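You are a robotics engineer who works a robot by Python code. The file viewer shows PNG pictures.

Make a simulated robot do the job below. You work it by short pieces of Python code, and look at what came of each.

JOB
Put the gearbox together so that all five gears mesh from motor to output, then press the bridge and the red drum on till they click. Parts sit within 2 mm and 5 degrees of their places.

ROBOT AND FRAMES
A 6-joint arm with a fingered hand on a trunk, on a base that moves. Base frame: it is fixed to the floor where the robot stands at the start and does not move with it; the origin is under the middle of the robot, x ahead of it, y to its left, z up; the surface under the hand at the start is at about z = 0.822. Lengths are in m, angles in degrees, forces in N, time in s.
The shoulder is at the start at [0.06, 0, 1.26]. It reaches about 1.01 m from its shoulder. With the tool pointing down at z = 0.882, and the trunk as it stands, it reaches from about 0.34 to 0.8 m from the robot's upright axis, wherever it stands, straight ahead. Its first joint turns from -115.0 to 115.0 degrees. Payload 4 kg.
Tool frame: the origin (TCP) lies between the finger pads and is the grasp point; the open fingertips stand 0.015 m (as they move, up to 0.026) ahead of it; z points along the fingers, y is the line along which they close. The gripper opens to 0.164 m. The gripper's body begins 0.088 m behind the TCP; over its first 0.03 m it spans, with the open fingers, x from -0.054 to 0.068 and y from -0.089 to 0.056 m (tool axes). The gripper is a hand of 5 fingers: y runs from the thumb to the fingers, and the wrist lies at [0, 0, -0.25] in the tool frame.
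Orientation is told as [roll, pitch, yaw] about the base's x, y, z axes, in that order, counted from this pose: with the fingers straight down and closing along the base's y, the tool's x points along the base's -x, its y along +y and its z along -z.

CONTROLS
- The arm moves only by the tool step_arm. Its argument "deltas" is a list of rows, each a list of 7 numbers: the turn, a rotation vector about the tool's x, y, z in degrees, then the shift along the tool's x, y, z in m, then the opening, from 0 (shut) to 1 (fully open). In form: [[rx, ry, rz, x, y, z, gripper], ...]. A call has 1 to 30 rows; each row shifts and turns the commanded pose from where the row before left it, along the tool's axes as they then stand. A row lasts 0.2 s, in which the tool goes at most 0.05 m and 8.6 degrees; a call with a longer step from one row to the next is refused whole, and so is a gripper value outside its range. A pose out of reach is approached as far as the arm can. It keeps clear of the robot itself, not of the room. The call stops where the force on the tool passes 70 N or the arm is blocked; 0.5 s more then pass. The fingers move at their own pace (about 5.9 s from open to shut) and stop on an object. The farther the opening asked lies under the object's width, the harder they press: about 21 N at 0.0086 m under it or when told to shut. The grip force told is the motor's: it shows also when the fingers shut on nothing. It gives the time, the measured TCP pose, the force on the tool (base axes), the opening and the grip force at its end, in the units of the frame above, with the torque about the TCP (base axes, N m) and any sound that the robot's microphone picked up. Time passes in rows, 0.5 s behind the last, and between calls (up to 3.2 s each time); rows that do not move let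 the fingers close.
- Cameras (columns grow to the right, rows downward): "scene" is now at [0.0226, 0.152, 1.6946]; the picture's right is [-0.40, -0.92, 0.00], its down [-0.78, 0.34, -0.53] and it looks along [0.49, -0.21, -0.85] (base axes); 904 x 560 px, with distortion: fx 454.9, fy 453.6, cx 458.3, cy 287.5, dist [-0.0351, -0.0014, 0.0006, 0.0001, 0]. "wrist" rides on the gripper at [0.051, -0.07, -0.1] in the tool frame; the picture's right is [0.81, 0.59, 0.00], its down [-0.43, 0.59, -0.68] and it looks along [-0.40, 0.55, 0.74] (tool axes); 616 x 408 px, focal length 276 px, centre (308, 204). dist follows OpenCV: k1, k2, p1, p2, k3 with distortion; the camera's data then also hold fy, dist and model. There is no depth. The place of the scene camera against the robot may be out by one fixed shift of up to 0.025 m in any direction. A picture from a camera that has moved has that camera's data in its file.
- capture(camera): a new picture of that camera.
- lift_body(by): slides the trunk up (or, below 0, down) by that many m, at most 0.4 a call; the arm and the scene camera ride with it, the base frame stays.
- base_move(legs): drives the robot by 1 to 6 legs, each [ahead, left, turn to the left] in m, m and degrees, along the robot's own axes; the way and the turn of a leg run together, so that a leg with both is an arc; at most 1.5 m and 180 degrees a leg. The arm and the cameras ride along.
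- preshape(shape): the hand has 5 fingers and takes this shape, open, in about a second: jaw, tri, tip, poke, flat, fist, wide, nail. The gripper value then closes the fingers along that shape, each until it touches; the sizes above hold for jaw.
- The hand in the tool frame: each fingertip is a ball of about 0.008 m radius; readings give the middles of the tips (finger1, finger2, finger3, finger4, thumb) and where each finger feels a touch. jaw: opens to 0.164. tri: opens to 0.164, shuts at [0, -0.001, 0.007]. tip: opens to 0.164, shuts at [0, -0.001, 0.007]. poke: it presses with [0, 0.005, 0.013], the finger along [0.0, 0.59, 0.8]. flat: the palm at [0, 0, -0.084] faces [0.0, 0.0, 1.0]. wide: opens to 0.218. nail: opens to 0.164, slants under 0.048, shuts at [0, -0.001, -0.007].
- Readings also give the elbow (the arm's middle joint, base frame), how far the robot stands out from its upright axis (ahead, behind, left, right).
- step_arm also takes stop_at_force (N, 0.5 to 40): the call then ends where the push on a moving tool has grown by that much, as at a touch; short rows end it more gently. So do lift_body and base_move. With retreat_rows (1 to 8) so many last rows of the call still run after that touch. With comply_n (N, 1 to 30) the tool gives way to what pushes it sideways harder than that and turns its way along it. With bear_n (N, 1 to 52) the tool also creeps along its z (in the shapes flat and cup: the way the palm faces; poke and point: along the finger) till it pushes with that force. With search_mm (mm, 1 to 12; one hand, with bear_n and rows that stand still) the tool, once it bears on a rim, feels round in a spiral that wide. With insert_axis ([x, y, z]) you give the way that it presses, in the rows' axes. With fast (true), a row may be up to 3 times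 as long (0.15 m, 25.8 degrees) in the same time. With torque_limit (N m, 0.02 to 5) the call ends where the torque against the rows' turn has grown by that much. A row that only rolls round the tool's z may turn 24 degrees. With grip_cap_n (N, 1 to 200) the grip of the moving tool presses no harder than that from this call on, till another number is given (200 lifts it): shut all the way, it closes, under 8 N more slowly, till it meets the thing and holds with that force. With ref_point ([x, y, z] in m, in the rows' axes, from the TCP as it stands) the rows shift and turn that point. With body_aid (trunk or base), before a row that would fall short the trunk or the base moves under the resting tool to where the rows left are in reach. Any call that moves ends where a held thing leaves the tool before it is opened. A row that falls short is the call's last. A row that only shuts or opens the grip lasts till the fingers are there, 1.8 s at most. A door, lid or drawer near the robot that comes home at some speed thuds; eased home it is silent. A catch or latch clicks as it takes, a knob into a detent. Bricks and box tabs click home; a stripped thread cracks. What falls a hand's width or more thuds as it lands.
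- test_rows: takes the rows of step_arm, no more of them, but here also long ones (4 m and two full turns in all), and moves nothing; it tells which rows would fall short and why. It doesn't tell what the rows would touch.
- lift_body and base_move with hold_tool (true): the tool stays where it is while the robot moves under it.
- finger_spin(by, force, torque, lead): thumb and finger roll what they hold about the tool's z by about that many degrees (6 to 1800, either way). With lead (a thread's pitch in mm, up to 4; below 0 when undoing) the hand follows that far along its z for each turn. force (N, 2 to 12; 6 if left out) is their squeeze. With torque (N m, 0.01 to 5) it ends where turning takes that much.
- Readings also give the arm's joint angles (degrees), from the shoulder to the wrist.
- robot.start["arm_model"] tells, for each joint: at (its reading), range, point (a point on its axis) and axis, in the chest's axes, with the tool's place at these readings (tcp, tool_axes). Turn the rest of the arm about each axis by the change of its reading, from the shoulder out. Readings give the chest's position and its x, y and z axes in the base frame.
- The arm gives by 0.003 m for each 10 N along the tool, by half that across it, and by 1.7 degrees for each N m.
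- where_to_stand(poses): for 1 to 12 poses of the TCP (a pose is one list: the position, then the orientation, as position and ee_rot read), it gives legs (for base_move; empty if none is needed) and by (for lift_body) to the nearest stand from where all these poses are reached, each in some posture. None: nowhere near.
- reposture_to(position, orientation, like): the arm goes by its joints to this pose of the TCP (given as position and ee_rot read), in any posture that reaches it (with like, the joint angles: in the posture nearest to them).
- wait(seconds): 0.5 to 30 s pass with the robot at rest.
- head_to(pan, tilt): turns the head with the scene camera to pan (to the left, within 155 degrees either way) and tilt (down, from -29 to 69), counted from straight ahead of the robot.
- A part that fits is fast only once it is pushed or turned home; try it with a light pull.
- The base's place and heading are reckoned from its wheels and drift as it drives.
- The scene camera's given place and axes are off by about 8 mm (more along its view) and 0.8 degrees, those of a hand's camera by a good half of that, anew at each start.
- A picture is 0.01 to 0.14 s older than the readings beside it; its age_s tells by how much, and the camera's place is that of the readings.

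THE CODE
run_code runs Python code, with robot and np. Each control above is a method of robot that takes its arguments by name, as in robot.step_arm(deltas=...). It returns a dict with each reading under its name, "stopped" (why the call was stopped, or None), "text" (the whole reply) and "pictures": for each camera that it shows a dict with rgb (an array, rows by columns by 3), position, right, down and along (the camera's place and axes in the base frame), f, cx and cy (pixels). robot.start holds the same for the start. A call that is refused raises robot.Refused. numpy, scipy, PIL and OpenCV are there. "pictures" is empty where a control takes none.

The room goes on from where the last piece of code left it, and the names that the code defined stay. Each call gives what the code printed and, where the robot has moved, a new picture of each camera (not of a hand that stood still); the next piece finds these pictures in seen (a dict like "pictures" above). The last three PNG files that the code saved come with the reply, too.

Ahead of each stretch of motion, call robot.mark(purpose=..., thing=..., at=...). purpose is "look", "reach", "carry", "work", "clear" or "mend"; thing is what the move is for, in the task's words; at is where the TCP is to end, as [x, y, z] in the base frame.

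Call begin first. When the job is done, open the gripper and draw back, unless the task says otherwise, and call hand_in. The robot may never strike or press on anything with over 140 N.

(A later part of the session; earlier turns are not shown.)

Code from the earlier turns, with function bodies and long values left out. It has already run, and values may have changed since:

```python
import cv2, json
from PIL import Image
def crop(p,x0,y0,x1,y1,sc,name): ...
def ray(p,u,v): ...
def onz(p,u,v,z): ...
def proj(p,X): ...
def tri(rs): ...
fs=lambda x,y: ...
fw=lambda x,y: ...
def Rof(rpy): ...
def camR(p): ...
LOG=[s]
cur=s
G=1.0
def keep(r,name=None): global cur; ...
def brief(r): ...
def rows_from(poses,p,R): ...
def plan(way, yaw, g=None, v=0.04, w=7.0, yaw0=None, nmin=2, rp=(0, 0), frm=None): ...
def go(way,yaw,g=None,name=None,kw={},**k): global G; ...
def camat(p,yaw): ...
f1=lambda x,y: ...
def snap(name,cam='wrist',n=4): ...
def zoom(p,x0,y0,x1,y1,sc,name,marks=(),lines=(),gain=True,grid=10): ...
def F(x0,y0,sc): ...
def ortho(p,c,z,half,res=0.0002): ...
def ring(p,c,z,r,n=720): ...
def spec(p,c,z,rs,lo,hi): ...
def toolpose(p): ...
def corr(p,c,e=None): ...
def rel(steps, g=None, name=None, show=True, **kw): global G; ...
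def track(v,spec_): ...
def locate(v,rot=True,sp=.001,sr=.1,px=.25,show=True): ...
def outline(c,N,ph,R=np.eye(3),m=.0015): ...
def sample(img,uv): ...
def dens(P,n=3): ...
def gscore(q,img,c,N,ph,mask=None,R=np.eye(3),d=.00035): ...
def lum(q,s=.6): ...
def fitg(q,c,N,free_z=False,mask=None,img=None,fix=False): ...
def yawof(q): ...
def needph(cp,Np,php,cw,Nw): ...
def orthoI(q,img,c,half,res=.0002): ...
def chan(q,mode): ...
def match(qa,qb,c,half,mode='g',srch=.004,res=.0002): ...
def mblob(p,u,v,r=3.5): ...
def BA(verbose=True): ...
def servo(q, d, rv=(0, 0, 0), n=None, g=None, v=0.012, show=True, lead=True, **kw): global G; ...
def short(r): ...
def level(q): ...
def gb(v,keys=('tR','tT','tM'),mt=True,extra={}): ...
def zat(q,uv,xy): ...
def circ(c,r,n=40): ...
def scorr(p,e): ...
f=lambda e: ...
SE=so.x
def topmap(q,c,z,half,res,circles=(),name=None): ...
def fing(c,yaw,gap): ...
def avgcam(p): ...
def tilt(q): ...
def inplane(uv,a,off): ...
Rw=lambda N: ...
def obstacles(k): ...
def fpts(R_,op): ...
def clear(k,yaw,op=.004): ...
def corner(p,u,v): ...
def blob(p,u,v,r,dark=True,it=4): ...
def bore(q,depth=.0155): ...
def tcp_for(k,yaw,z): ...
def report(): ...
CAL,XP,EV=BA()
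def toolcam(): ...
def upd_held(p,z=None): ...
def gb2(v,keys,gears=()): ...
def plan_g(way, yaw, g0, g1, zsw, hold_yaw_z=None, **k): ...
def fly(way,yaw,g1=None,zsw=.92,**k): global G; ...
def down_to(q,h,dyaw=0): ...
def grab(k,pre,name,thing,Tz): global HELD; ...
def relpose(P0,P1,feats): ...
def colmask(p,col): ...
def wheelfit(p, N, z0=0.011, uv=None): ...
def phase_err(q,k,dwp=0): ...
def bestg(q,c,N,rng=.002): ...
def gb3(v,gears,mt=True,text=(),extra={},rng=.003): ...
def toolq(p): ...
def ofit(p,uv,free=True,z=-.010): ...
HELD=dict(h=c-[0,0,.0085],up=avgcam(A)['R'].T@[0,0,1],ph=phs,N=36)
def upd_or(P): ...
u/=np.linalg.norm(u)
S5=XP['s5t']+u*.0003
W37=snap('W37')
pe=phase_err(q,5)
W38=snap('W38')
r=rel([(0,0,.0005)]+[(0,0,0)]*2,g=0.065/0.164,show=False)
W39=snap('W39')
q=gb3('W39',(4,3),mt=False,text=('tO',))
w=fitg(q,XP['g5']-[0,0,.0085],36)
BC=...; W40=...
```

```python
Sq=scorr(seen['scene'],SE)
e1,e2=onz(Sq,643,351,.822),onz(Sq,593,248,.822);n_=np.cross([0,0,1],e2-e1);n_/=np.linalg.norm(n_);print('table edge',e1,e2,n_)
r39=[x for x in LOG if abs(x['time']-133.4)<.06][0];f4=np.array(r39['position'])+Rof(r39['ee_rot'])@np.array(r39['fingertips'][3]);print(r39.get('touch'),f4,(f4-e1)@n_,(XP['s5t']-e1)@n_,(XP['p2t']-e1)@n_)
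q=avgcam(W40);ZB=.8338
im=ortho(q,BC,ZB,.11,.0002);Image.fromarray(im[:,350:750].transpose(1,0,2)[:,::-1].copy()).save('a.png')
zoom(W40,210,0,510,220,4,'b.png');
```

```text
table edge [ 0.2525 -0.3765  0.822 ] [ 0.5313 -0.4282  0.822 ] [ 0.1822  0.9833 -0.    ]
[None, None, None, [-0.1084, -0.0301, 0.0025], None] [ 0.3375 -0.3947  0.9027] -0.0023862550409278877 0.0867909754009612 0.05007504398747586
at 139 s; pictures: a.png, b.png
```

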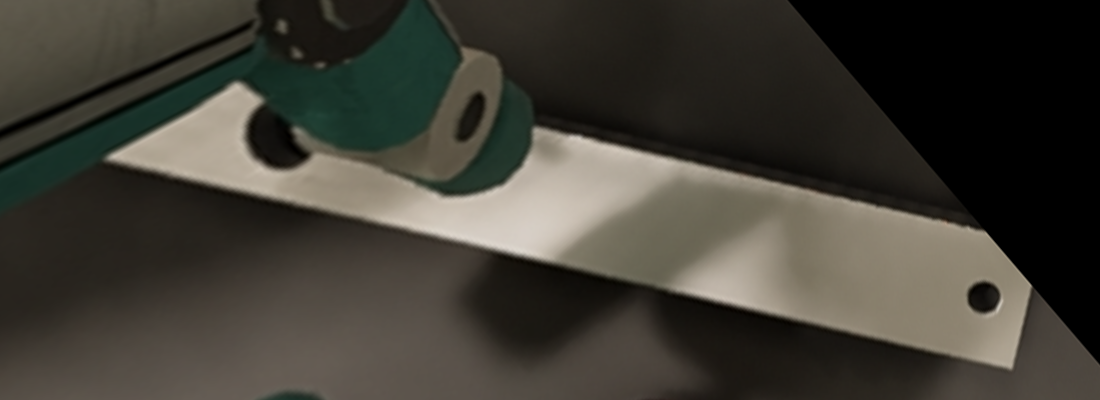

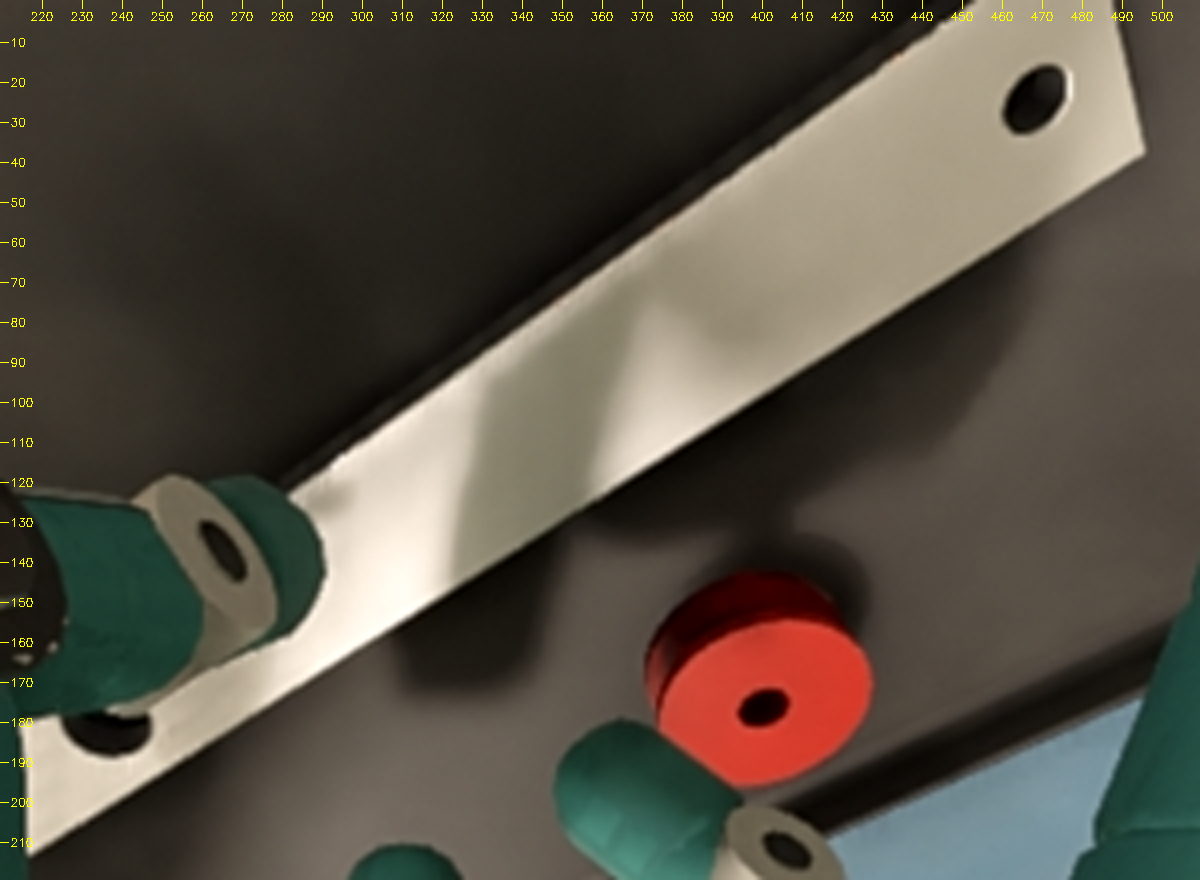

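```python
WALL=lambda X:(np.array(X)-e1)@n_+.010
def bridgefit(q,c,ang,s_rng=(-.09,.095),srch=.005,show=True):
    # c: middle of top face, ang: direction toward hole h1; returns edge points
    a=q['rgb'].astype(np.float32);img=cv2.GaussianBlur(a[...,0],(0,0),.6)
    bad=cv2.dilate(((a[...,1]>1.25*a[...,0])&(a[...,1]>30)&(a[...,2]>.7*a[...,1])).astype(np.uint8),np.ones((7,7))).astype(np.float32)
    c=np.array(c,float)
    for it in range(3):
        e=np.array([np.cos(np.radians(ang)),np.sin(np.radians(ang)),0]);n=np.cross([0,0,1],e);out=[];E=[]
        for sg in(1,-1):
            S=[];D=[]
            for s_ in np.arange(*s_rng,.001):
                t=.013+np.arange(-srch,srch,.0001);uv=proj(q,c+s_*e+sg*t[:,None]*n)
                if uv.min()<2 or sample(bad,uv).max()>0:continue
                g=-np.gradient(sample(img,uv));g=np.convolve(g,np.ones(5)/5,'same');i=g.argmax()
                if 3<i<len(t)-4 and g[i]>1.0:
                    wv=np.clip(g-.5*g[i],0,None)*(abs(np.arange(len(t))-i)<12);S.append(s_);D.append(sg*(wv*t).sum()/wv.sum())
            S=np.array(S);D=np.array(D);k=np.ones(len(S),bool)
            from scipy.stats import theilslopes
            m,b=theilslopes(D,S)[:2];b=np.median(D-m*S)
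            for th in(.0006,.0003,.0002):
                k=abs(D-m*S-b)<th;m,b=np.polyfit(S[k],D[k],1)
            out.append((m,b,k.sum(),S[k].min(),S[k].max()));E.append(proj(q,c+S[k,None]*e+D[k,None]*n))
        wts=np.array([o[2]*(o[4]-o[3])**2 for o in out]);m=np.average([o[0] for o in out],weights=wts)
        c=c+n*(out[0][1]+out[1][1])/2;ang+=np.degrees(m);srch=.002
    if show:print('bridge',c,round(ang,2),'width',round((out[0][1]-out[1][1])*1e3,2),[(round(np.degrees(o[0]),2),int(o[2]),round(o[3],3),round(o[4],3)) for o in out])
    return c,ang,E
q=avgcam(W40);h1=onz(q,*blob(W40,468,24,14),ZB);print(h1,XP['h1']);dh=onz(q,*blob(W40,400,176,10),XP['dh'][2]);print(dh,XP['dh'])
c,ang,E=bridgefit(q,np.r_[(BC+h1-XP['h1'])[:2],ZB],-13.3)
e=np.array([np.cos(np.radians(ang)),np.sin(np.radians(ang)),0]);c=c+e*((h1-c)@e-.0907);print(c,q['t'],yawof(q),tilt(q))
yw=ang+180;T=c+Rof([0,0,yw])@[0,.002,0];dy=(yw-yawof(q)+180)%360-180;print(T-q['t'],dy)
d=T-q['t'];d[2]=.8475-q['t'][2]
servo(q,d,tilt(q)*.9+[0,0,dy],v=.008)
W41=snap('W41');q=avgcam(W41);c,ang,E=bridgefit(q,c,ang);print(q['R'].T@(c-q['t']),(ang+180-yawof(q)+180)%360-180,tilt(q))
```

```text
[0.7009 0.1695 0.8338] [0.7023 0.1681 0.8346]
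[0.6328 0.1283 0.8404] [0.6339 0.1266 0.8404]
bridge [0.6127 0.19   0.8338] -13.07 width 25.94 [(np.float64(-0.05), 87, np.float64(-0.072), np.float64(0.083)), (np.float64(0.02), 177, np.float64(-0.082), np.float64(0.094))]
[0.6126 0.19   0.8338] [0.6099 0.1821 0.8736] 167.00215062221585 [ 1.0559 -0.1735  0.    ]
[ 0.0022  0.006  -0.0398] -0.06945874545448305
time: 140.8 | position: [0.6121, 0.1871, 0.8478] | ee_rot: [-0.1, 0.1, 167.0] | ft_force: [-0.9, 0.5, -1.1] | ft_torque: [0.01, 0.05, 0.02] | finger_gap: 0.0425 | finger_force: 0.0 | joint angles: [-18.6, 58.2, 0.0, 87.8, 0.2, 33.7, 121.5]
bridge [0.6125 0.1896 0.8338] -13.06 width 26.19 [(np.float64(-0.05), 114, np.float64(-0.049), np.float64(0.094)), (np.float64(0.02), 173, np.float64(-0.079), np.float64(0.094))]
[-0.0001 -0.003   0.0147] -0.10844074348653976 [-0.0416  0.2271  0.    ]
at 141 s; pictures: scene, wrist
```

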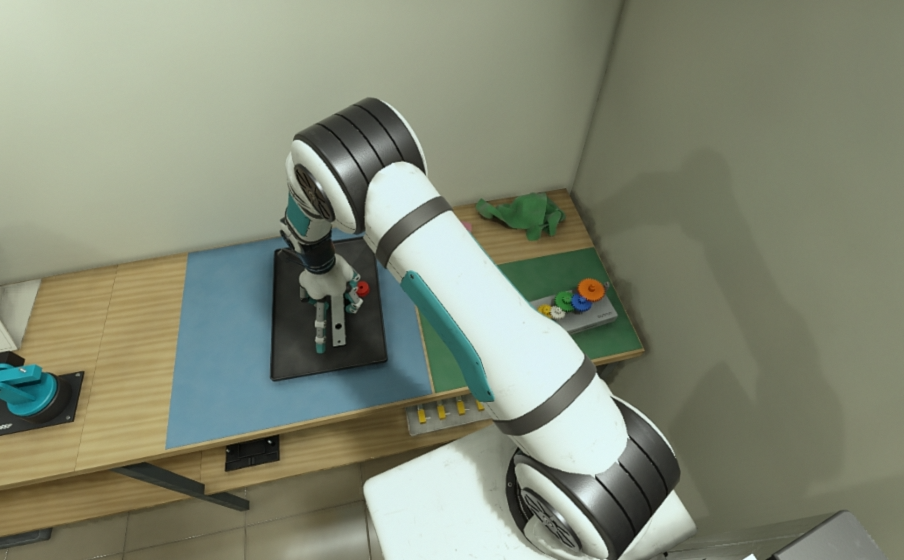

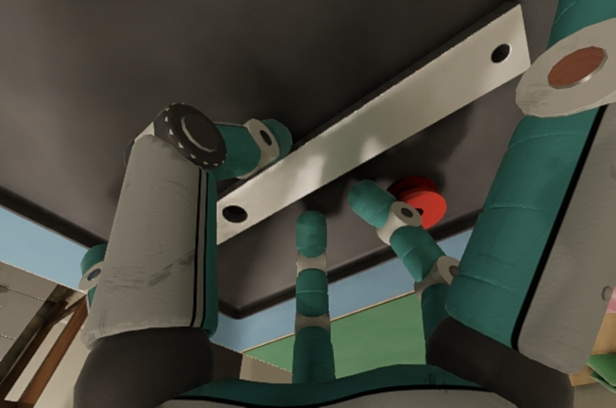

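```python
r=rel([(.0001,.0004,-.0012)]*2+[(0,0,-.0008)]*9,stop_at_force=2,show=False);short(r)
W42=snap('W42');q42=avgcam(W42);c,ang,E=bridgefit(q42,c,ang);print(q42['R'].T@(c-q42['t']),q42['t'])
assert q42['t'][2]<.8445
r=rel([(0,0,0)]*3,g=0.014/0.164,grip_cap_n=12)
W43=snap('W43');q43=avgcam(W43);c,ang,E=bridgefit(q43,c,ang);print(q43['R'].T@(c-q43['t']),q43['t'],(ang+180-yawof(q43)+180)%360-180)
zoom(W43,210,20,530,260,4,'a.png');
```

```text
time: 143.1 | position: [0.6111, 0.1885, 0.8419] | ee_rot: [-0.1, 0.1, 167.0] | ft_force: [0.0, 0.1, 1.2] | ft_torque: [0.0, 0.04, -0.01] | finger_gap: 0.0425 | finger_force: 0.0 | joint angles: [-18.7, 59.0, 0.0, 87.3, 0.1, 33.4, 121.7] | stopped in row 9: the force on the tool changed by as much as was asked; the commanded pose now lies on the row's line, as far along as the tool got
bridge [0.6126 0.1903 0.8338] -13.25 width 26.12 [(np.float64(-0.04), 134, np.float64(-0.069), np.float64(0.094)), (np.float64(0.03), 161, np.float64(-0.079), np.float64(0.089))]
[ 0.0013 -0.0024  0.008 ] [0.6108 0.1883 0.8418]
time: 144.8
position: [0.6114, 0.1884, 0.8423]
ee_rot: [-0.1, 0.1, 167.0]
ft_force: [-0.3, -0.9, 1.7]
mean force: [0.12, -0.34, 1.17]
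ft_torque: [-0.04, -0.02, -0.02]
finger_gap: 0.028
finger_force: 5.6
shape: tri
fingertips: [[0.0957, -0.0305, 0.0012], [0.0101, 0.0161, 0.0052], [-0.0095, 0.0162, 0.0052], [-0.0954, -0.0309, 0.0021], [0.0001, -0.0199, 0.0062]]
touch: [-, [0.0094, 0.0102, 0.0081], [-0.01, 0.0105, 0.0075], -, [0.0006, -0.0153, 0.008]]
joint angles: [-18.7, 59.0, 0.0, 87.2, 0.1, 33.4, 121.6]
joints allow a turn about the tool's z of: [50.0, -290.0]
bridge [0.6125 0.1896 0.8338] -13.08 width 26.21 [(np.float64(-0.07), 78, np.float64(-0.057), np.float64(0.085)), (np.float64(0.05), 103, np.float64(-0.07), np.float64(0.074))]
[ 0.001  -0.0016  0.0083] [0.611  0.1882 0.8421] 0.024246877145287726
at 145 s; pictures: scene, wrist, a.png
```

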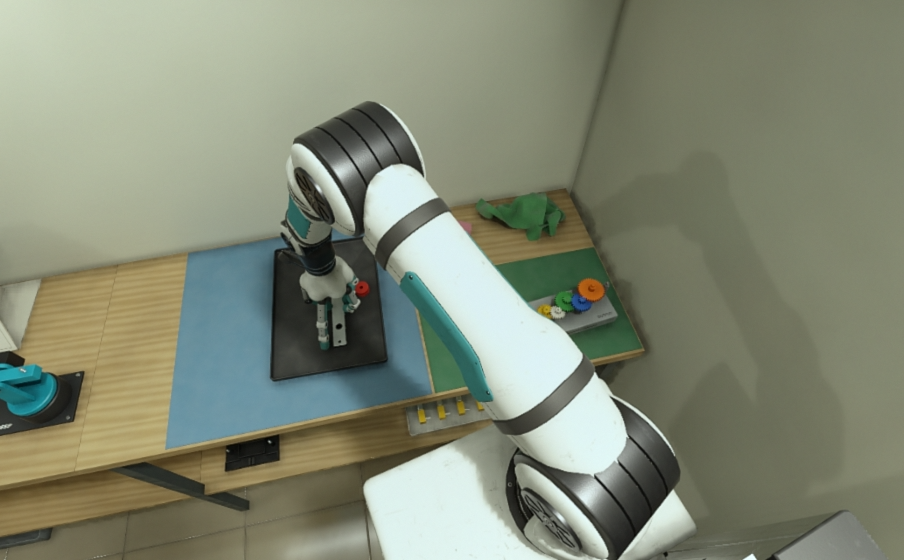

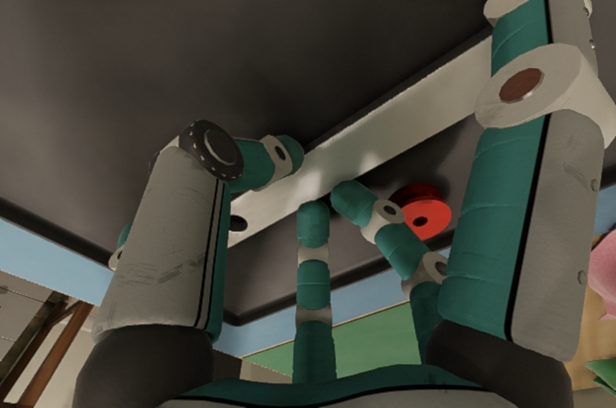

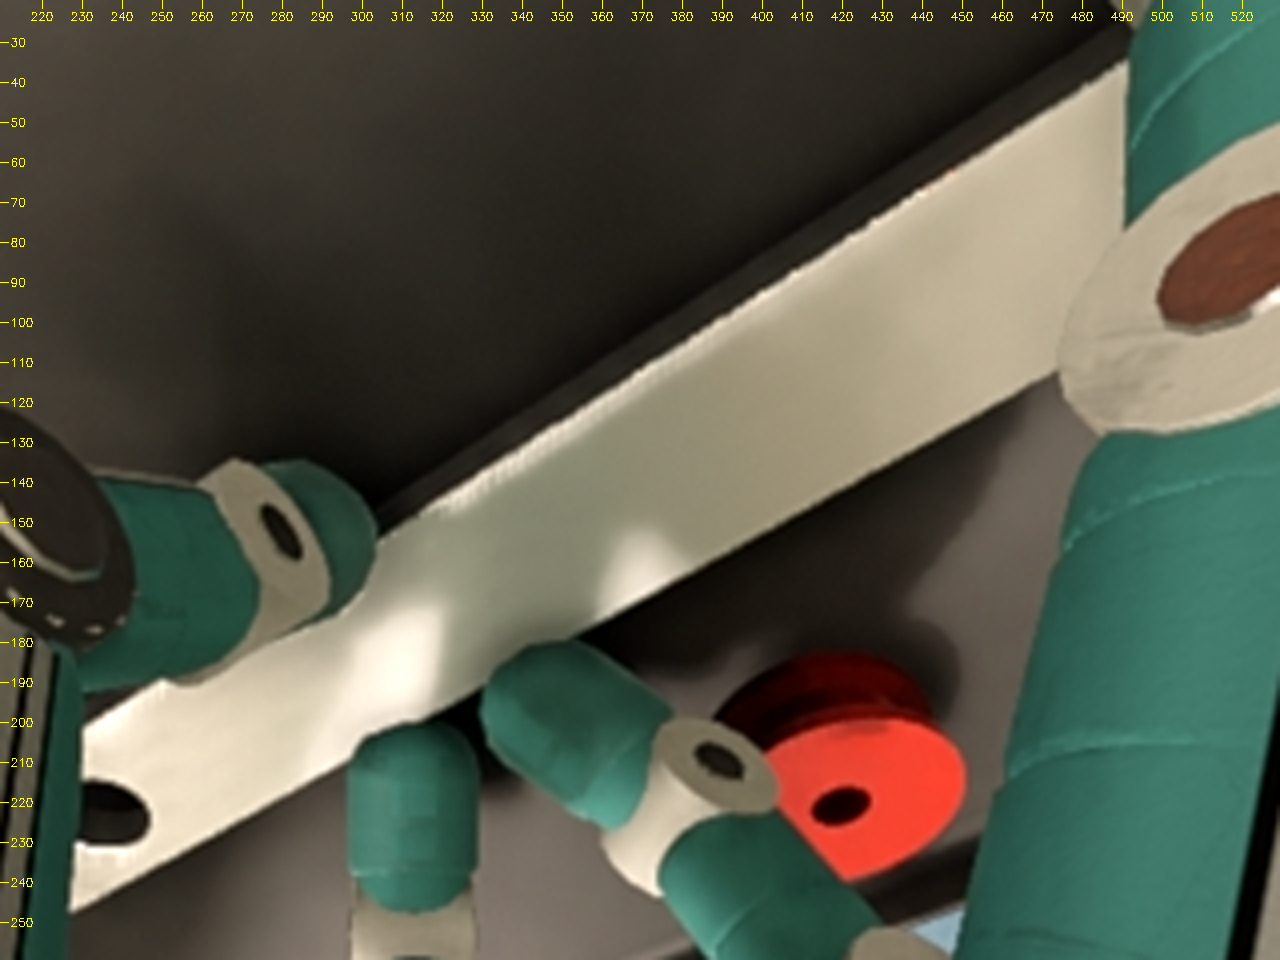

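```python
PC=(XP['p1s']+XP['p2s'])/2
robot.mark(purpose='carry',thing='bridge',at=[float(PC[0]),float(PC[1]),0.911])
r=rel([(0,0,.002),(0,0,.004),(0,0,.006),(0,0,.004)])
W44=snap('W44')
def held_bridge(P,z=.0083,show=True):
    qt=toolq(P);c,a,E=bridgefit(qt,[-.001,-.0016,-z],180,s_rng=(-.06,.068),show=show);return c,a,E
for P in(W43,W44):held_bridge(P)
zoom(W44,210,20,530,260,4,'a.png');
```

```text
time: 145.9
position: [0.6115, 0.1874, 0.8567]
ee_rot: [-0.2, 0.1, 167.0]
ft_force: [0.0, 0.7, -0.2]
ft_torque: [-0.01, 0.03, 0.03]
finger_gap: 0.0258
finger_force: 0.0
shape: tri
fingertips: [[0.1027, -0.0338, -0.0032], [0.0097, 0.0126, 0.004], [-0.0098, 0.0136, 0.0057], [-0.1025, -0.0325, -0.0026], [-0.0001, -0.0161, 0.0038]]
joint angles: [-18.7, 57.0, 0.0, 88.4, 0.1, 34.1, 121.6]
joints allow a turn about the tool's z of: [50.0, -290.0]
stopped in row 4: the held thing left the tool; the commanded pose is now the measured one
bridge [-0.001  -0.0016 -0.0083] 180.25 width 26.2 [(np.float64(-0.08), 59, np.float64(0.009), np.float64(0.067)), (np.float64(0.01), 87, np.float64(-0.06), np.float64(0.067))]
code65:20: SmallSampleWarning: One or more sample arguments is too small; all returned values will be NaN. See documentation for sample size requirements.
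  m,b=theilslopes(D,S)[:2];b=np.median(D-m*S)
numpy/_core/fromnumeric.py:3860: RuntimeWarning: Mean of empty slice.
  return _methods._mean(a, axis=axis, dtype=dtype,
numpy/_core/_methods.py:144: RuntimeWarning: invalid value encountered in scalar divide
  ret = ret.dtype.type(ret / rcount)
Traceback (most recent call last):
  File "code67", line 8, in <module>
    for P in(W43,W44):held_bridge(P)
                      ~~~~~~~~~~~^^^
  File "code67", line 7, in held_bridge
    qt=toolq(P);c,a,E=bridgefit(qt,[-.001,-.0016,-z],180,s_rng=(-.06,.068),show=show);return c,a,E
                      ~~~~~~~~~^^^^^^^^^^^^^^^^^^^^^^^^^^^^^^^^^^^^^^^^^^^^^^^^^^^^^^
  File "code65", line 22, in bridgefit
    k=abs(D-m*S-b)<th;m,b=np.polyfit(S[k],D[k],1)
                          ~~~~~~~~~~^^^^^^^^^^^^^
TypeError: expected non-empty vector for x
at 146 s; pictures: scene, wrist
```

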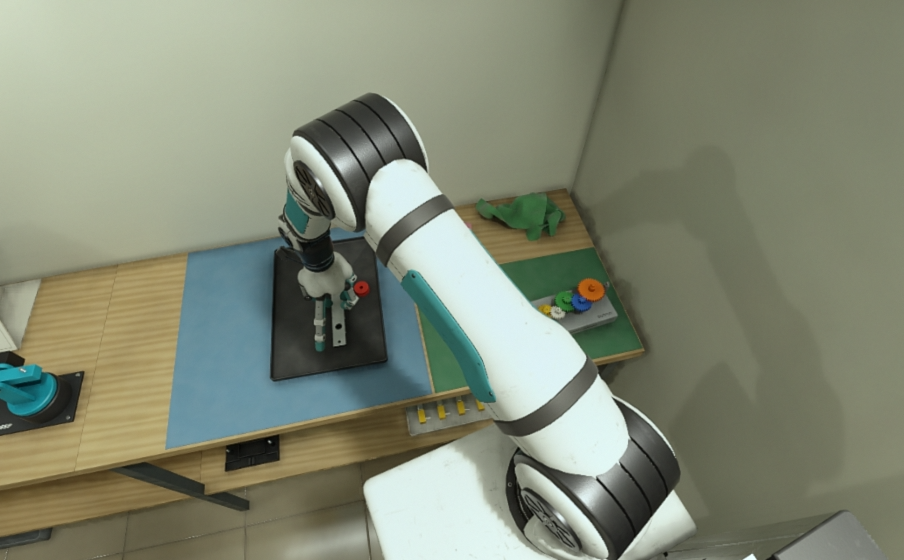

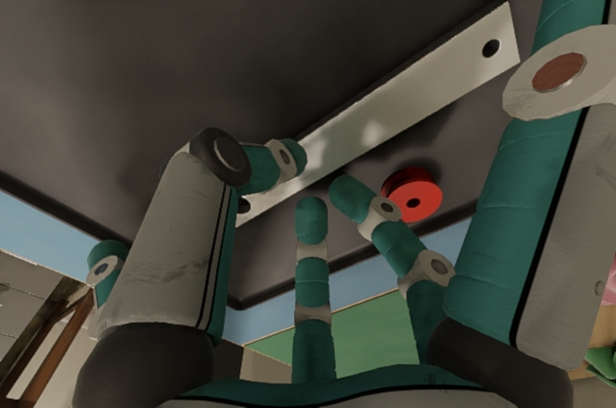

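```python
robot.mark(purpose='mend',thing='bridge',at=[0.612,0.188,0.835])
r=rel([(0,0,.008),(0,0,.008),(0,0,.005)],g=0.042/0.164,show=False);short(r)
brief(keep(robot.preshape(shape='nail')))
r=rel([(0,0,0)]*3,g=0.042/0.164)
W45=snap('W45')
```

```text
time: 147.0 | position: [0.6107, 0.187, 0.8776] | ee_rot: [-0.2, 0.1, 167.0] | ft_force: [0.3, 0.7, -0.5] | ft_torque: [0.0, -0.01, -0.04] | finger_gap: 0.0421 | finger_force: 0.1 | joint angles: [-18.7, 54.4, 0.0, 89.6, 0.1, 35.6, 121.6]
time: 147.9
position: [0.6107, 0.187, 0.8773]
ee_rot: [-0.1, 0.1, 167.0]
ft_force: [0.2, -0.1, -0.6]
ft_torque: [0.04, 0.04, 0.01]
finger_gap: 0.1538
finger_force: 0.1
shape: nail
fingertips: [[0.1139, -0.0366, -0.0113], [0.0511, 0.0705, 0.0063], [-0.0518, 0.0713, 0.0066], [-0.1125, -0.0361, -0.0114], [0.0001, -0.0881, 0.0078]]
joint angles: [-18.7, 54.5, 0.0, 89.5, 0.1, 35.7, 121.6]
time: 151.5
position: [0.6108, 0.187, 0.8773]
ee_rot: [-0.1, 0.1, 167.0]
ft_force: [-0.3, -0.2, 0.7]
mean force: [0.14, 0.06, 0.02]
ft_torque: [0.05, 0.0, -0.02]
finger_gap: 0.0408
finger_force: 0.0
shape: nail
fingertips: [[0.1109, -0.0358, -0.009], [0.0167, 0.023, -0.0068], [-0.0161, 0.0238, -0.0079], [-0.1125, -0.0361, -0.0114], [0.0012, -0.0287, -0.0071]]
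joint angles: [-18.7, 54.5, 0.0, 89.5, 0.1, 35.7, 121.6]
joints allow a turn about the tool's z of: [50.0, -290.0]
at 151 s; pictures: scene, wrist
```

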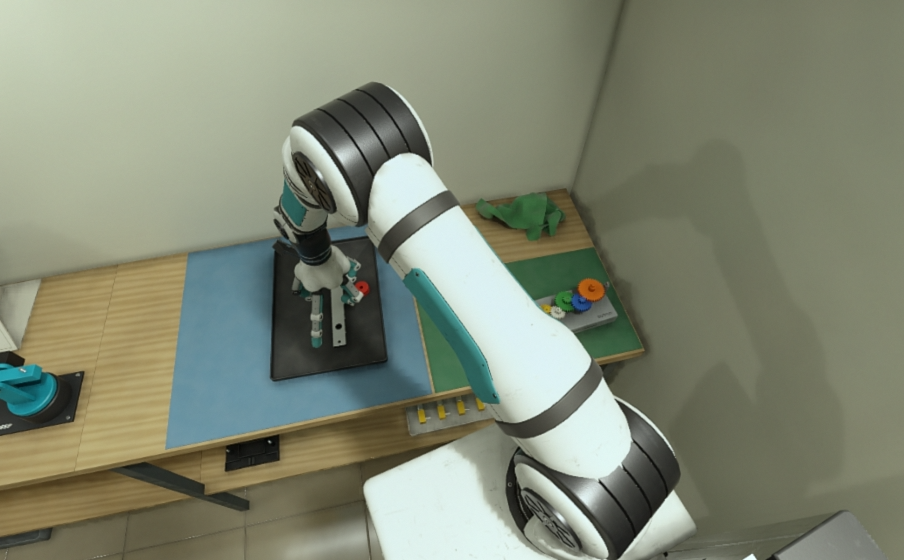

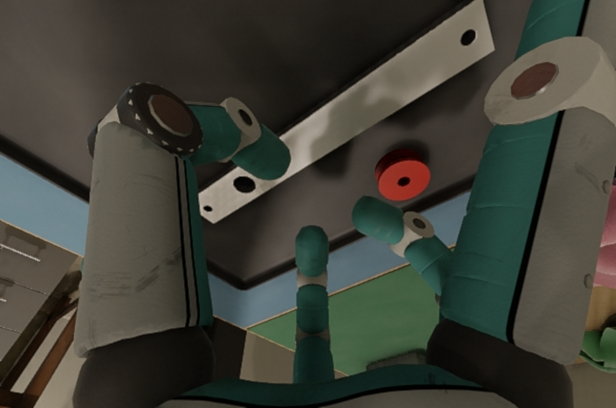

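```python
qT=toolcam()
print([inplane(*x) for x in[((367,211),54,0),((419,223),54,.008),((243,117),-90,.008),((166,109),-90,.009)]])
q=avgcam(W45);h1=onz(q,*blob(W45,468,37,13),ZB);h2=onz(q,*blob(W45,208,208,6),ZB);hb=onz(q,*blob(W45,244,184,13),ZB);dh=onz(q,*blob(W45,403,181,10),.8408)
c,ang,E=bridgefit(q,(h1+h2)/2,-13.1);e=np.array([np.cos(np.radians(ang)),np.sin(np.radians(ang)),0]);n=np.cross([0,0,1],e)
for k,x in dict(h1=h1,h2=h2,hb=hb,dh=dh).items():print(k,x,(x-c)@e,(x-c)@n)
zoom(W45,340,130,460,300,6,'a.png',lines=[proj(q,circ(dh,.017)),proj(q,circ(dh-[0,0,.014],.017)),proj(q,circ(dh,.004))]);
zoom(W45,190,90,340,240,6,'b.png',lines=[proj(q,circ(hb,.007)),proj(q,circ(h2,.003))]);
```

```text
[(np.float64(28.3), np.float64(-4.9)), (np.float64(49.2), np.float64(-14.3)), (np.float64(50.2), np.float64(-15.5)), (np.float64(68.1), np.float64(-43.2))]
bridge [0.6114 0.1889 0.8338] -12.97 width 26.18 [(np.float64(-0.04), 132, np.float64(-0.079), np.float64(0.093)), (np.float64(0.03), 166, np.float64(-0.09), np.float64(0.094))]
h1 [0.7001 0.1685 0.8338] 0.09100343415787665 4.946923542459284e-05
h2 [0.5227 0.2094 0.8338] -0.09100313232134939 7.325891476178364e-05
hb [0.559  0.2011 0.8338] -0.05379042478695991 0.00011646285860698546
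dh [0.6319 0.1272 0.8408] 0.03380208840486918 -0.0554968056108477
at 151 s; pictures: a.png, b.png
```

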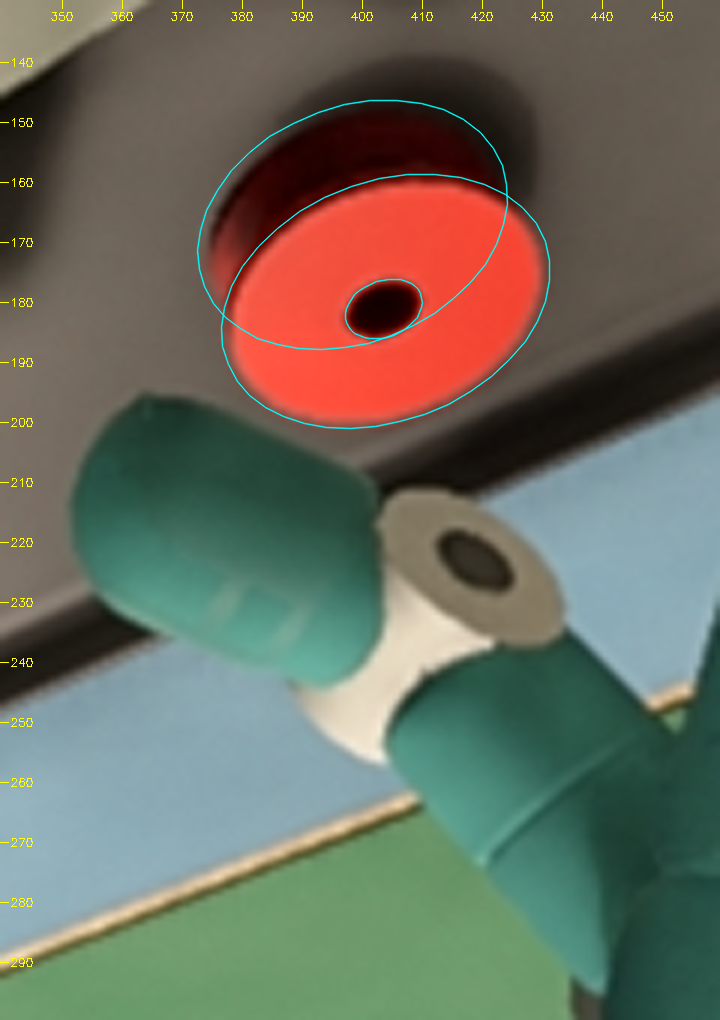

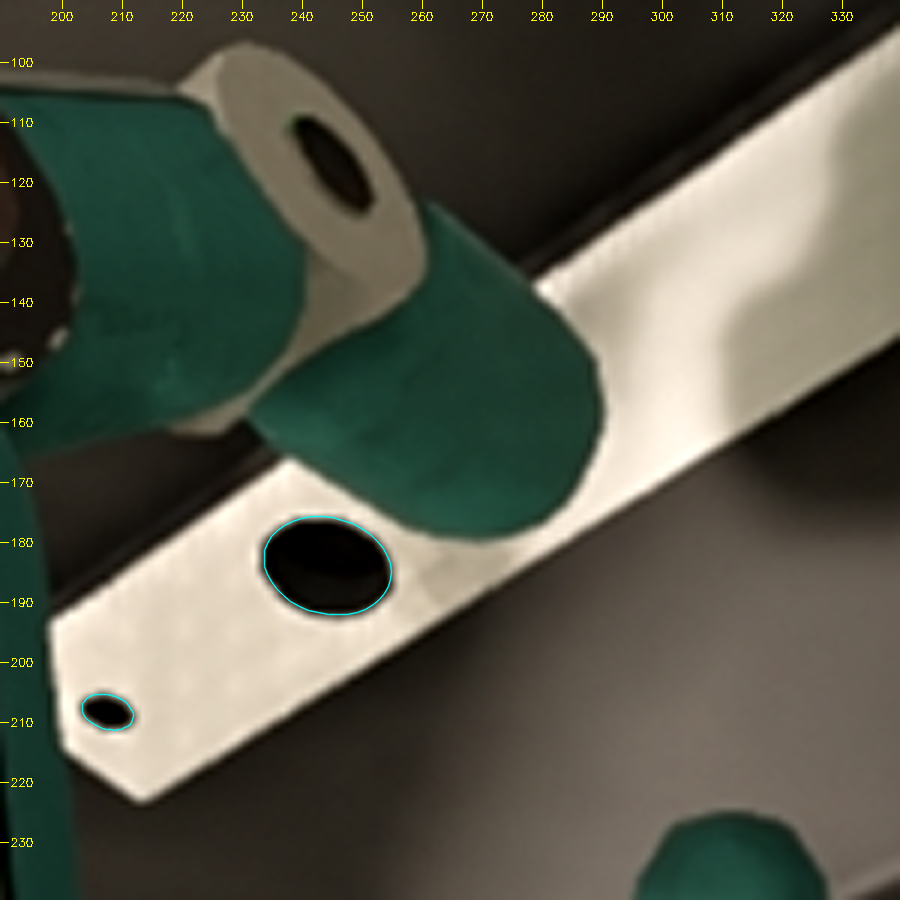

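```python
# near rim of the tray in bridge coordinates, from this picture
for uv in[(100,214),(20,165),(235,283)]:print('rim s',(onz(q,*uv,.833)-c)@e)
yw=ang+180;T=c-.021*e+Rof([0,0,yw])@[0,.0022,0];dy=(yw-yawof(q)+180)%360-180
d=T-q['t'];d[2]=.845-q['t'][2];print(d,dy)
servo(q,d,tilt(q)*.7+[0,0,dy],v=.009,g=0.039/0.164)
W46=snap('W46');q=avgcam(W46);h1=onz(q,*blob(W46,*proj(q,hb)[0],16),ZB)+.0538*e
c,ang,E=bridgefit(q,h1,ang);print(q['R'].T@(c-q['t']),q['t'],cur['fingertips'])
```

```text
rim s -0.15951291954341573
rim s -0.15611438626762897
rim s -0.14969470631310536
[-0.0202  0.0043 -0.0327] 0.03866491066938238
time: 153.2 | position: [0.5909, 0.1919, 0.8448] | ee_rot: [-0.1, 0.1, 167.0] | ft_force: [-0.5, 0.4, 0.5] | ft_torque: [-0.01, 0.0, 0.01] | finger_gap: 0.0392 | finger_force: 0.0 | joint angles: [-19.8, 56.7, 0.0, 91.7, 0.1, 31.2, 122.7]
bridge [0.6119 0.1892 0.8338] -12.91 width 26.1 [(np.float64(-0.05), 127, np.float64(-0.082), np.float64(0.077)), (np.float64(0.05), 152, np.float64(-0.09), np.float64(0.061))]
[ 0.0211 -0.0029  0.0115] [0.5906 0.1911 0.8452] [[0.1116, -0.0361, -0.0105], [0.0156, 0.0226, -0.008], [-0.0162, 0.0227, -0.0083], [-0.1125, -0.0361, -0.0114], [0.0002, -0.0283, -0.0065]]
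at 153 s; pictures: scene, wrist
```

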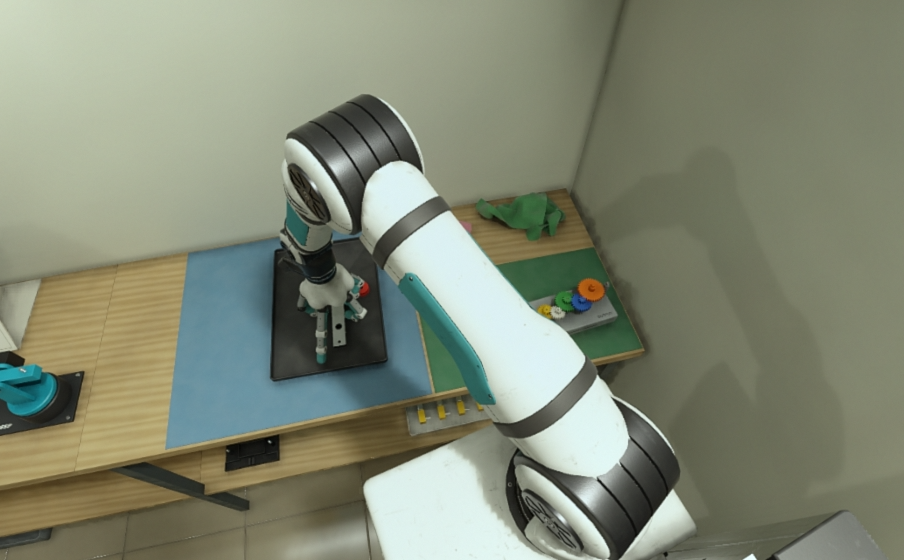

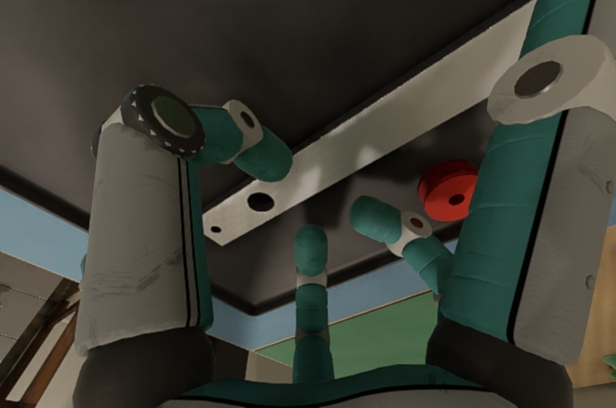

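```python
r=rel([(0,.0001,-.003)]*4+[(0,0,-.001)]*10,stop_at_force=2.5)
W47=snap('W47');q47=q=avgcam(W47);hbx=onz(q,*blob(W47,*proj(q,c-.0538*e)[0],18),ZB)
c,ang,E=bridgefit(q,hbx+.0538*e,ang);print(q['R'].T@(c-q['t']),q['t'])
```

```text
time: 156.3
position: [0.5908, 0.1923, 0.8266]
ee_rot: [-0.2, 0.1, 167.0]
ft_force: [1.1, -0.1, 0.6]
ft_torque: [-0.02, -0.01, -0.04]
finger_gap: 0.0395
finger_force: 0.1
shape: nail
fingertips: [[0.1127, -0.037, -0.0109], [0.0156, 0.0226, -0.008], [-0.0162, 0.0227, -0.0083], [-0.1125, -0.0361, -0.0114], [0.0002, -0.0283, -0.0065]]
touch: [-, -, -, -, [0.0006, -0.0278, -0.0005]]
joint angles: [-19.9, 59.3, 0.0, 90.2, 0.2, 30.1, 122.7]
joints allow a turn about the tool's z of: [50.0, -290.0]
stopped in row 13: the force on the tool changed by as much as was asked; the commanded pose now lies on the row's line, as far along as the tool got
bridge [0.6109 0.1894 0.8338] -12.98 width 26.12 [(np.float64(-0.06), 133, np.float64(-0.074), np.float64(0.071)), (np.float64(0.06), 127, np.float64(-0.09), np.float64(0.056))]
[ 0.0211 -0.0017 -0.0073] [0.59   0.1925 0.8264]
at 156 s; pictures: scene, wrist
```

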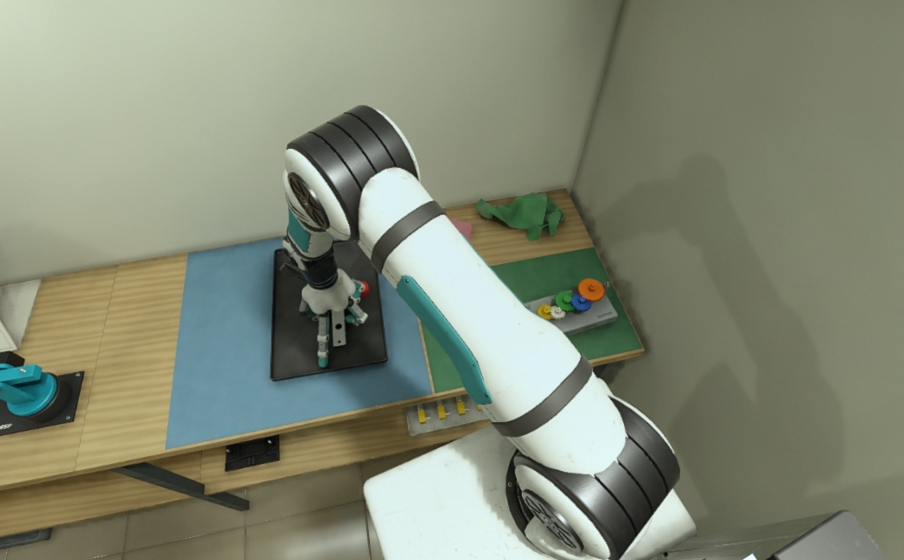

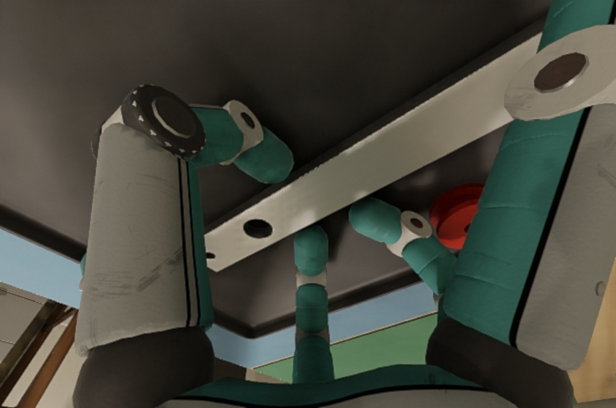

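```python
r=rel([(0,0,0)]*6,g=0.010/0.164,grip_cap_n=12,bear_n=3)
W48=snap('W48');q48=q=avgcam(W48)
zoom(W48,200,20,520,290,4,'a.png');
```

```text
time: 158.3
position: [0.5922, 0.1929, 0.8285]
ee_rot: [-0.5, 0.4, 167.1]
ft_force: [0.5, 0.6, 6.0]
mean force: [-0.34, 0.34, 3.47]
ft_torque: [0.22, -0.18, 0.03]
finger_gap: 0.0277
finger_force: 11.7
shape: nail
fingertips: [[0.1051, -0.0336, -0.0038], [0.0123, 0.0174, -0.0083], [-0.0114, 0.017, -0.0078], [-0.1072, -0.0348, -0.0043], [0.0005, -0.0207, -0.0081]]
touch: [[0.1049, -0.0341, 0.0021], [0.0115, 0.0095, -0.0026], [-0.0121, 0.01, -0.0026], [-0.1073, -0.034, 0.0014], [-0.0001, -0.0148, -0.0063]]
joint angles: [-19.7, 59.1, 0.0, 90.4, 0.6, 29.8, 122.2]
joints allow a turn about the tool's z of: [50.0, -290.0]
at 158 s; pictures: scene, wrist, a.png
```

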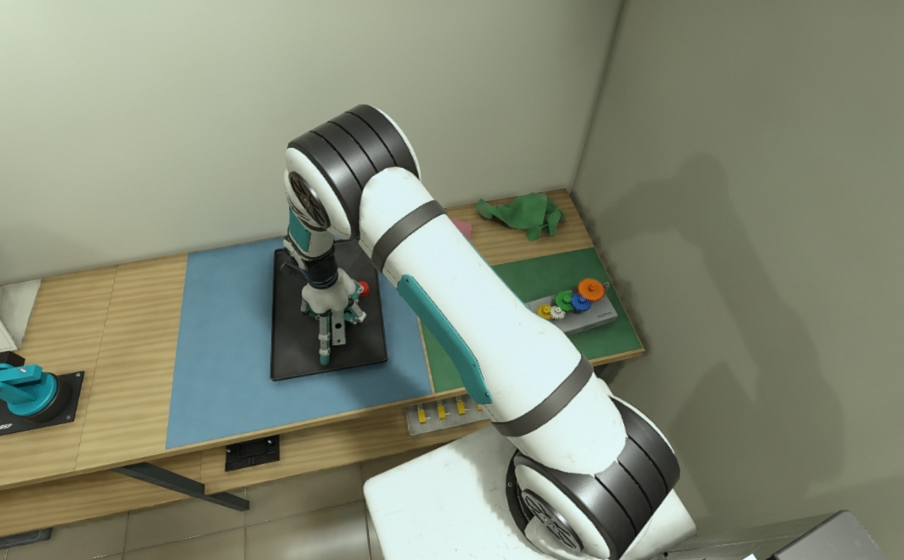

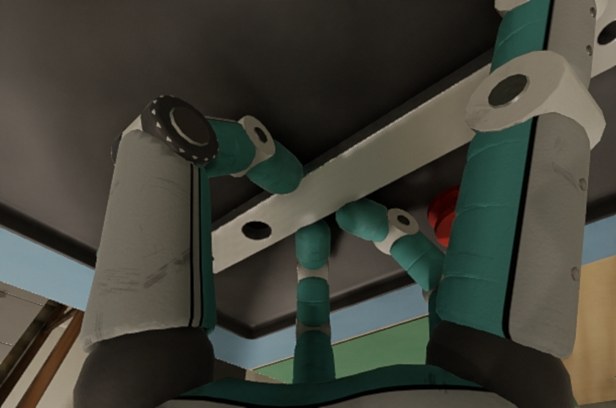

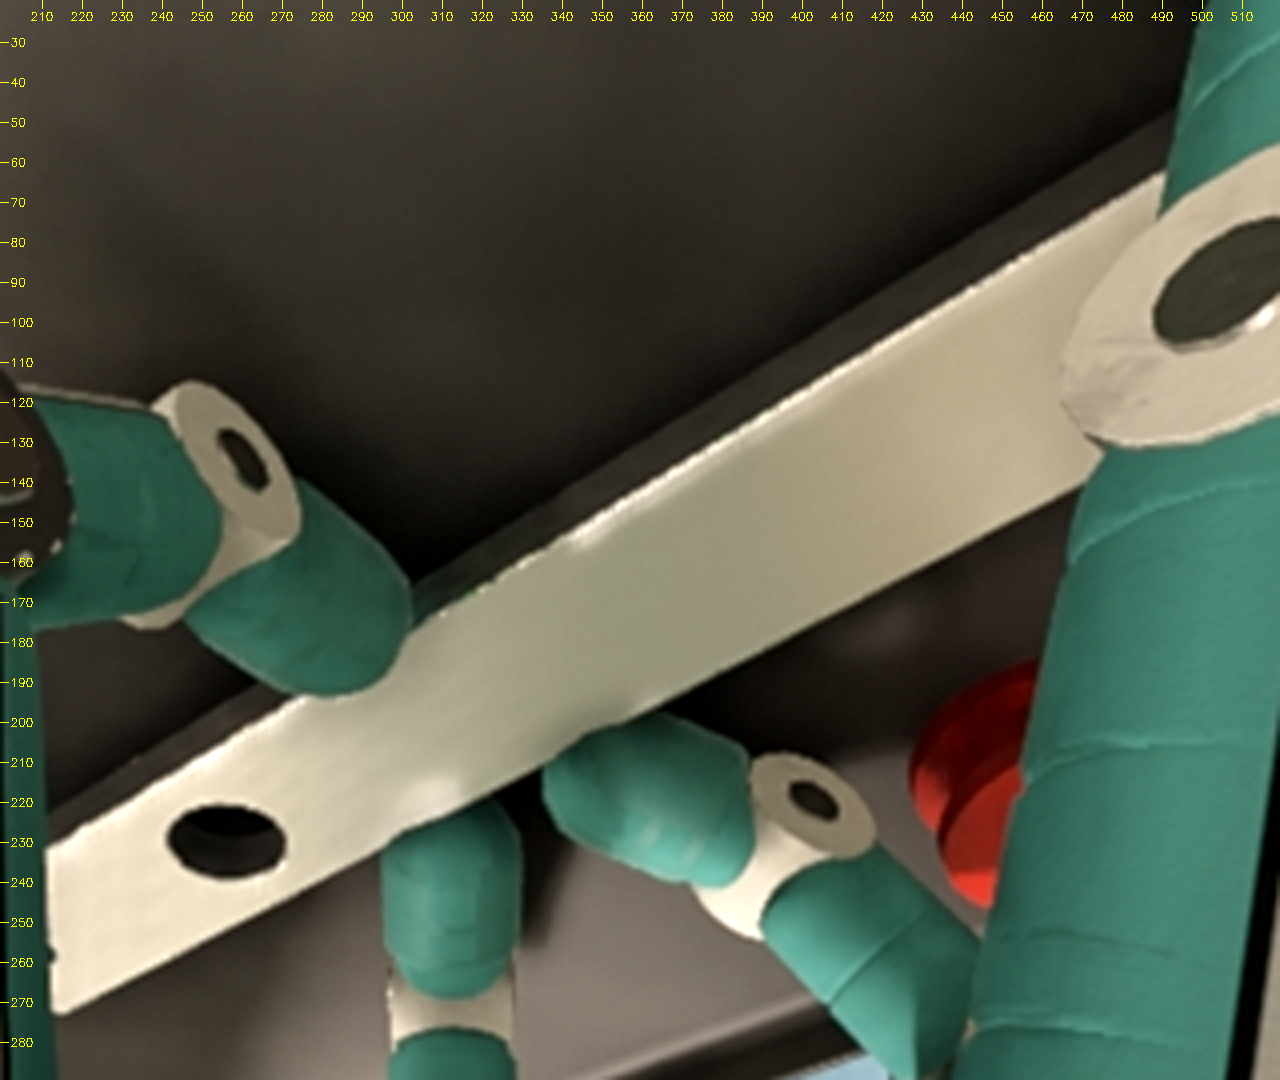

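```python
robot.mark(purpose='carry',thing='bridge',at=[0.401,-0.283,0.897])
r=rel([(0,0,.004),(0,0,.008),(0,0,.008),(0,0,.008),(0,0,.004)])
W49=snap('W49')
zoom(W49,200,0,616,290,3,'a.png');
```

```text
time: 159.8
position: [0.592, 0.1934, 0.8579]
ee_rot: [-0.1, 0.1, 167.0]
ft_force: [0.1, 0.0, 0.0]
ft_torque: [0.03, 0.08, -0.02]
finger_gap: 0.0274
finger_force: 12.0
shape: nail
fingertips: [[0.0953, -0.0306, 0.0027], [0.0123, 0.0174, -0.0083], [-0.0114, 0.017, -0.0078], [-0.091, -0.0287, 0.0054], [0.0005, -0.0207, -0.0081]]
touch: [-, [0.0118, 0.0096, -0.0028], [-0.0125, 0.0102, -0.0034], -, [-0.0013, -0.0163, -0.0061]]
joint angles: [-19.9, 55.2, 0.0, 92.3, 0.2, 32.2, 122.7]
joints allow a turn about the tool's z of: [50.0, -290.0]
at 160 s; pictures: scene, wrist, a.png
```

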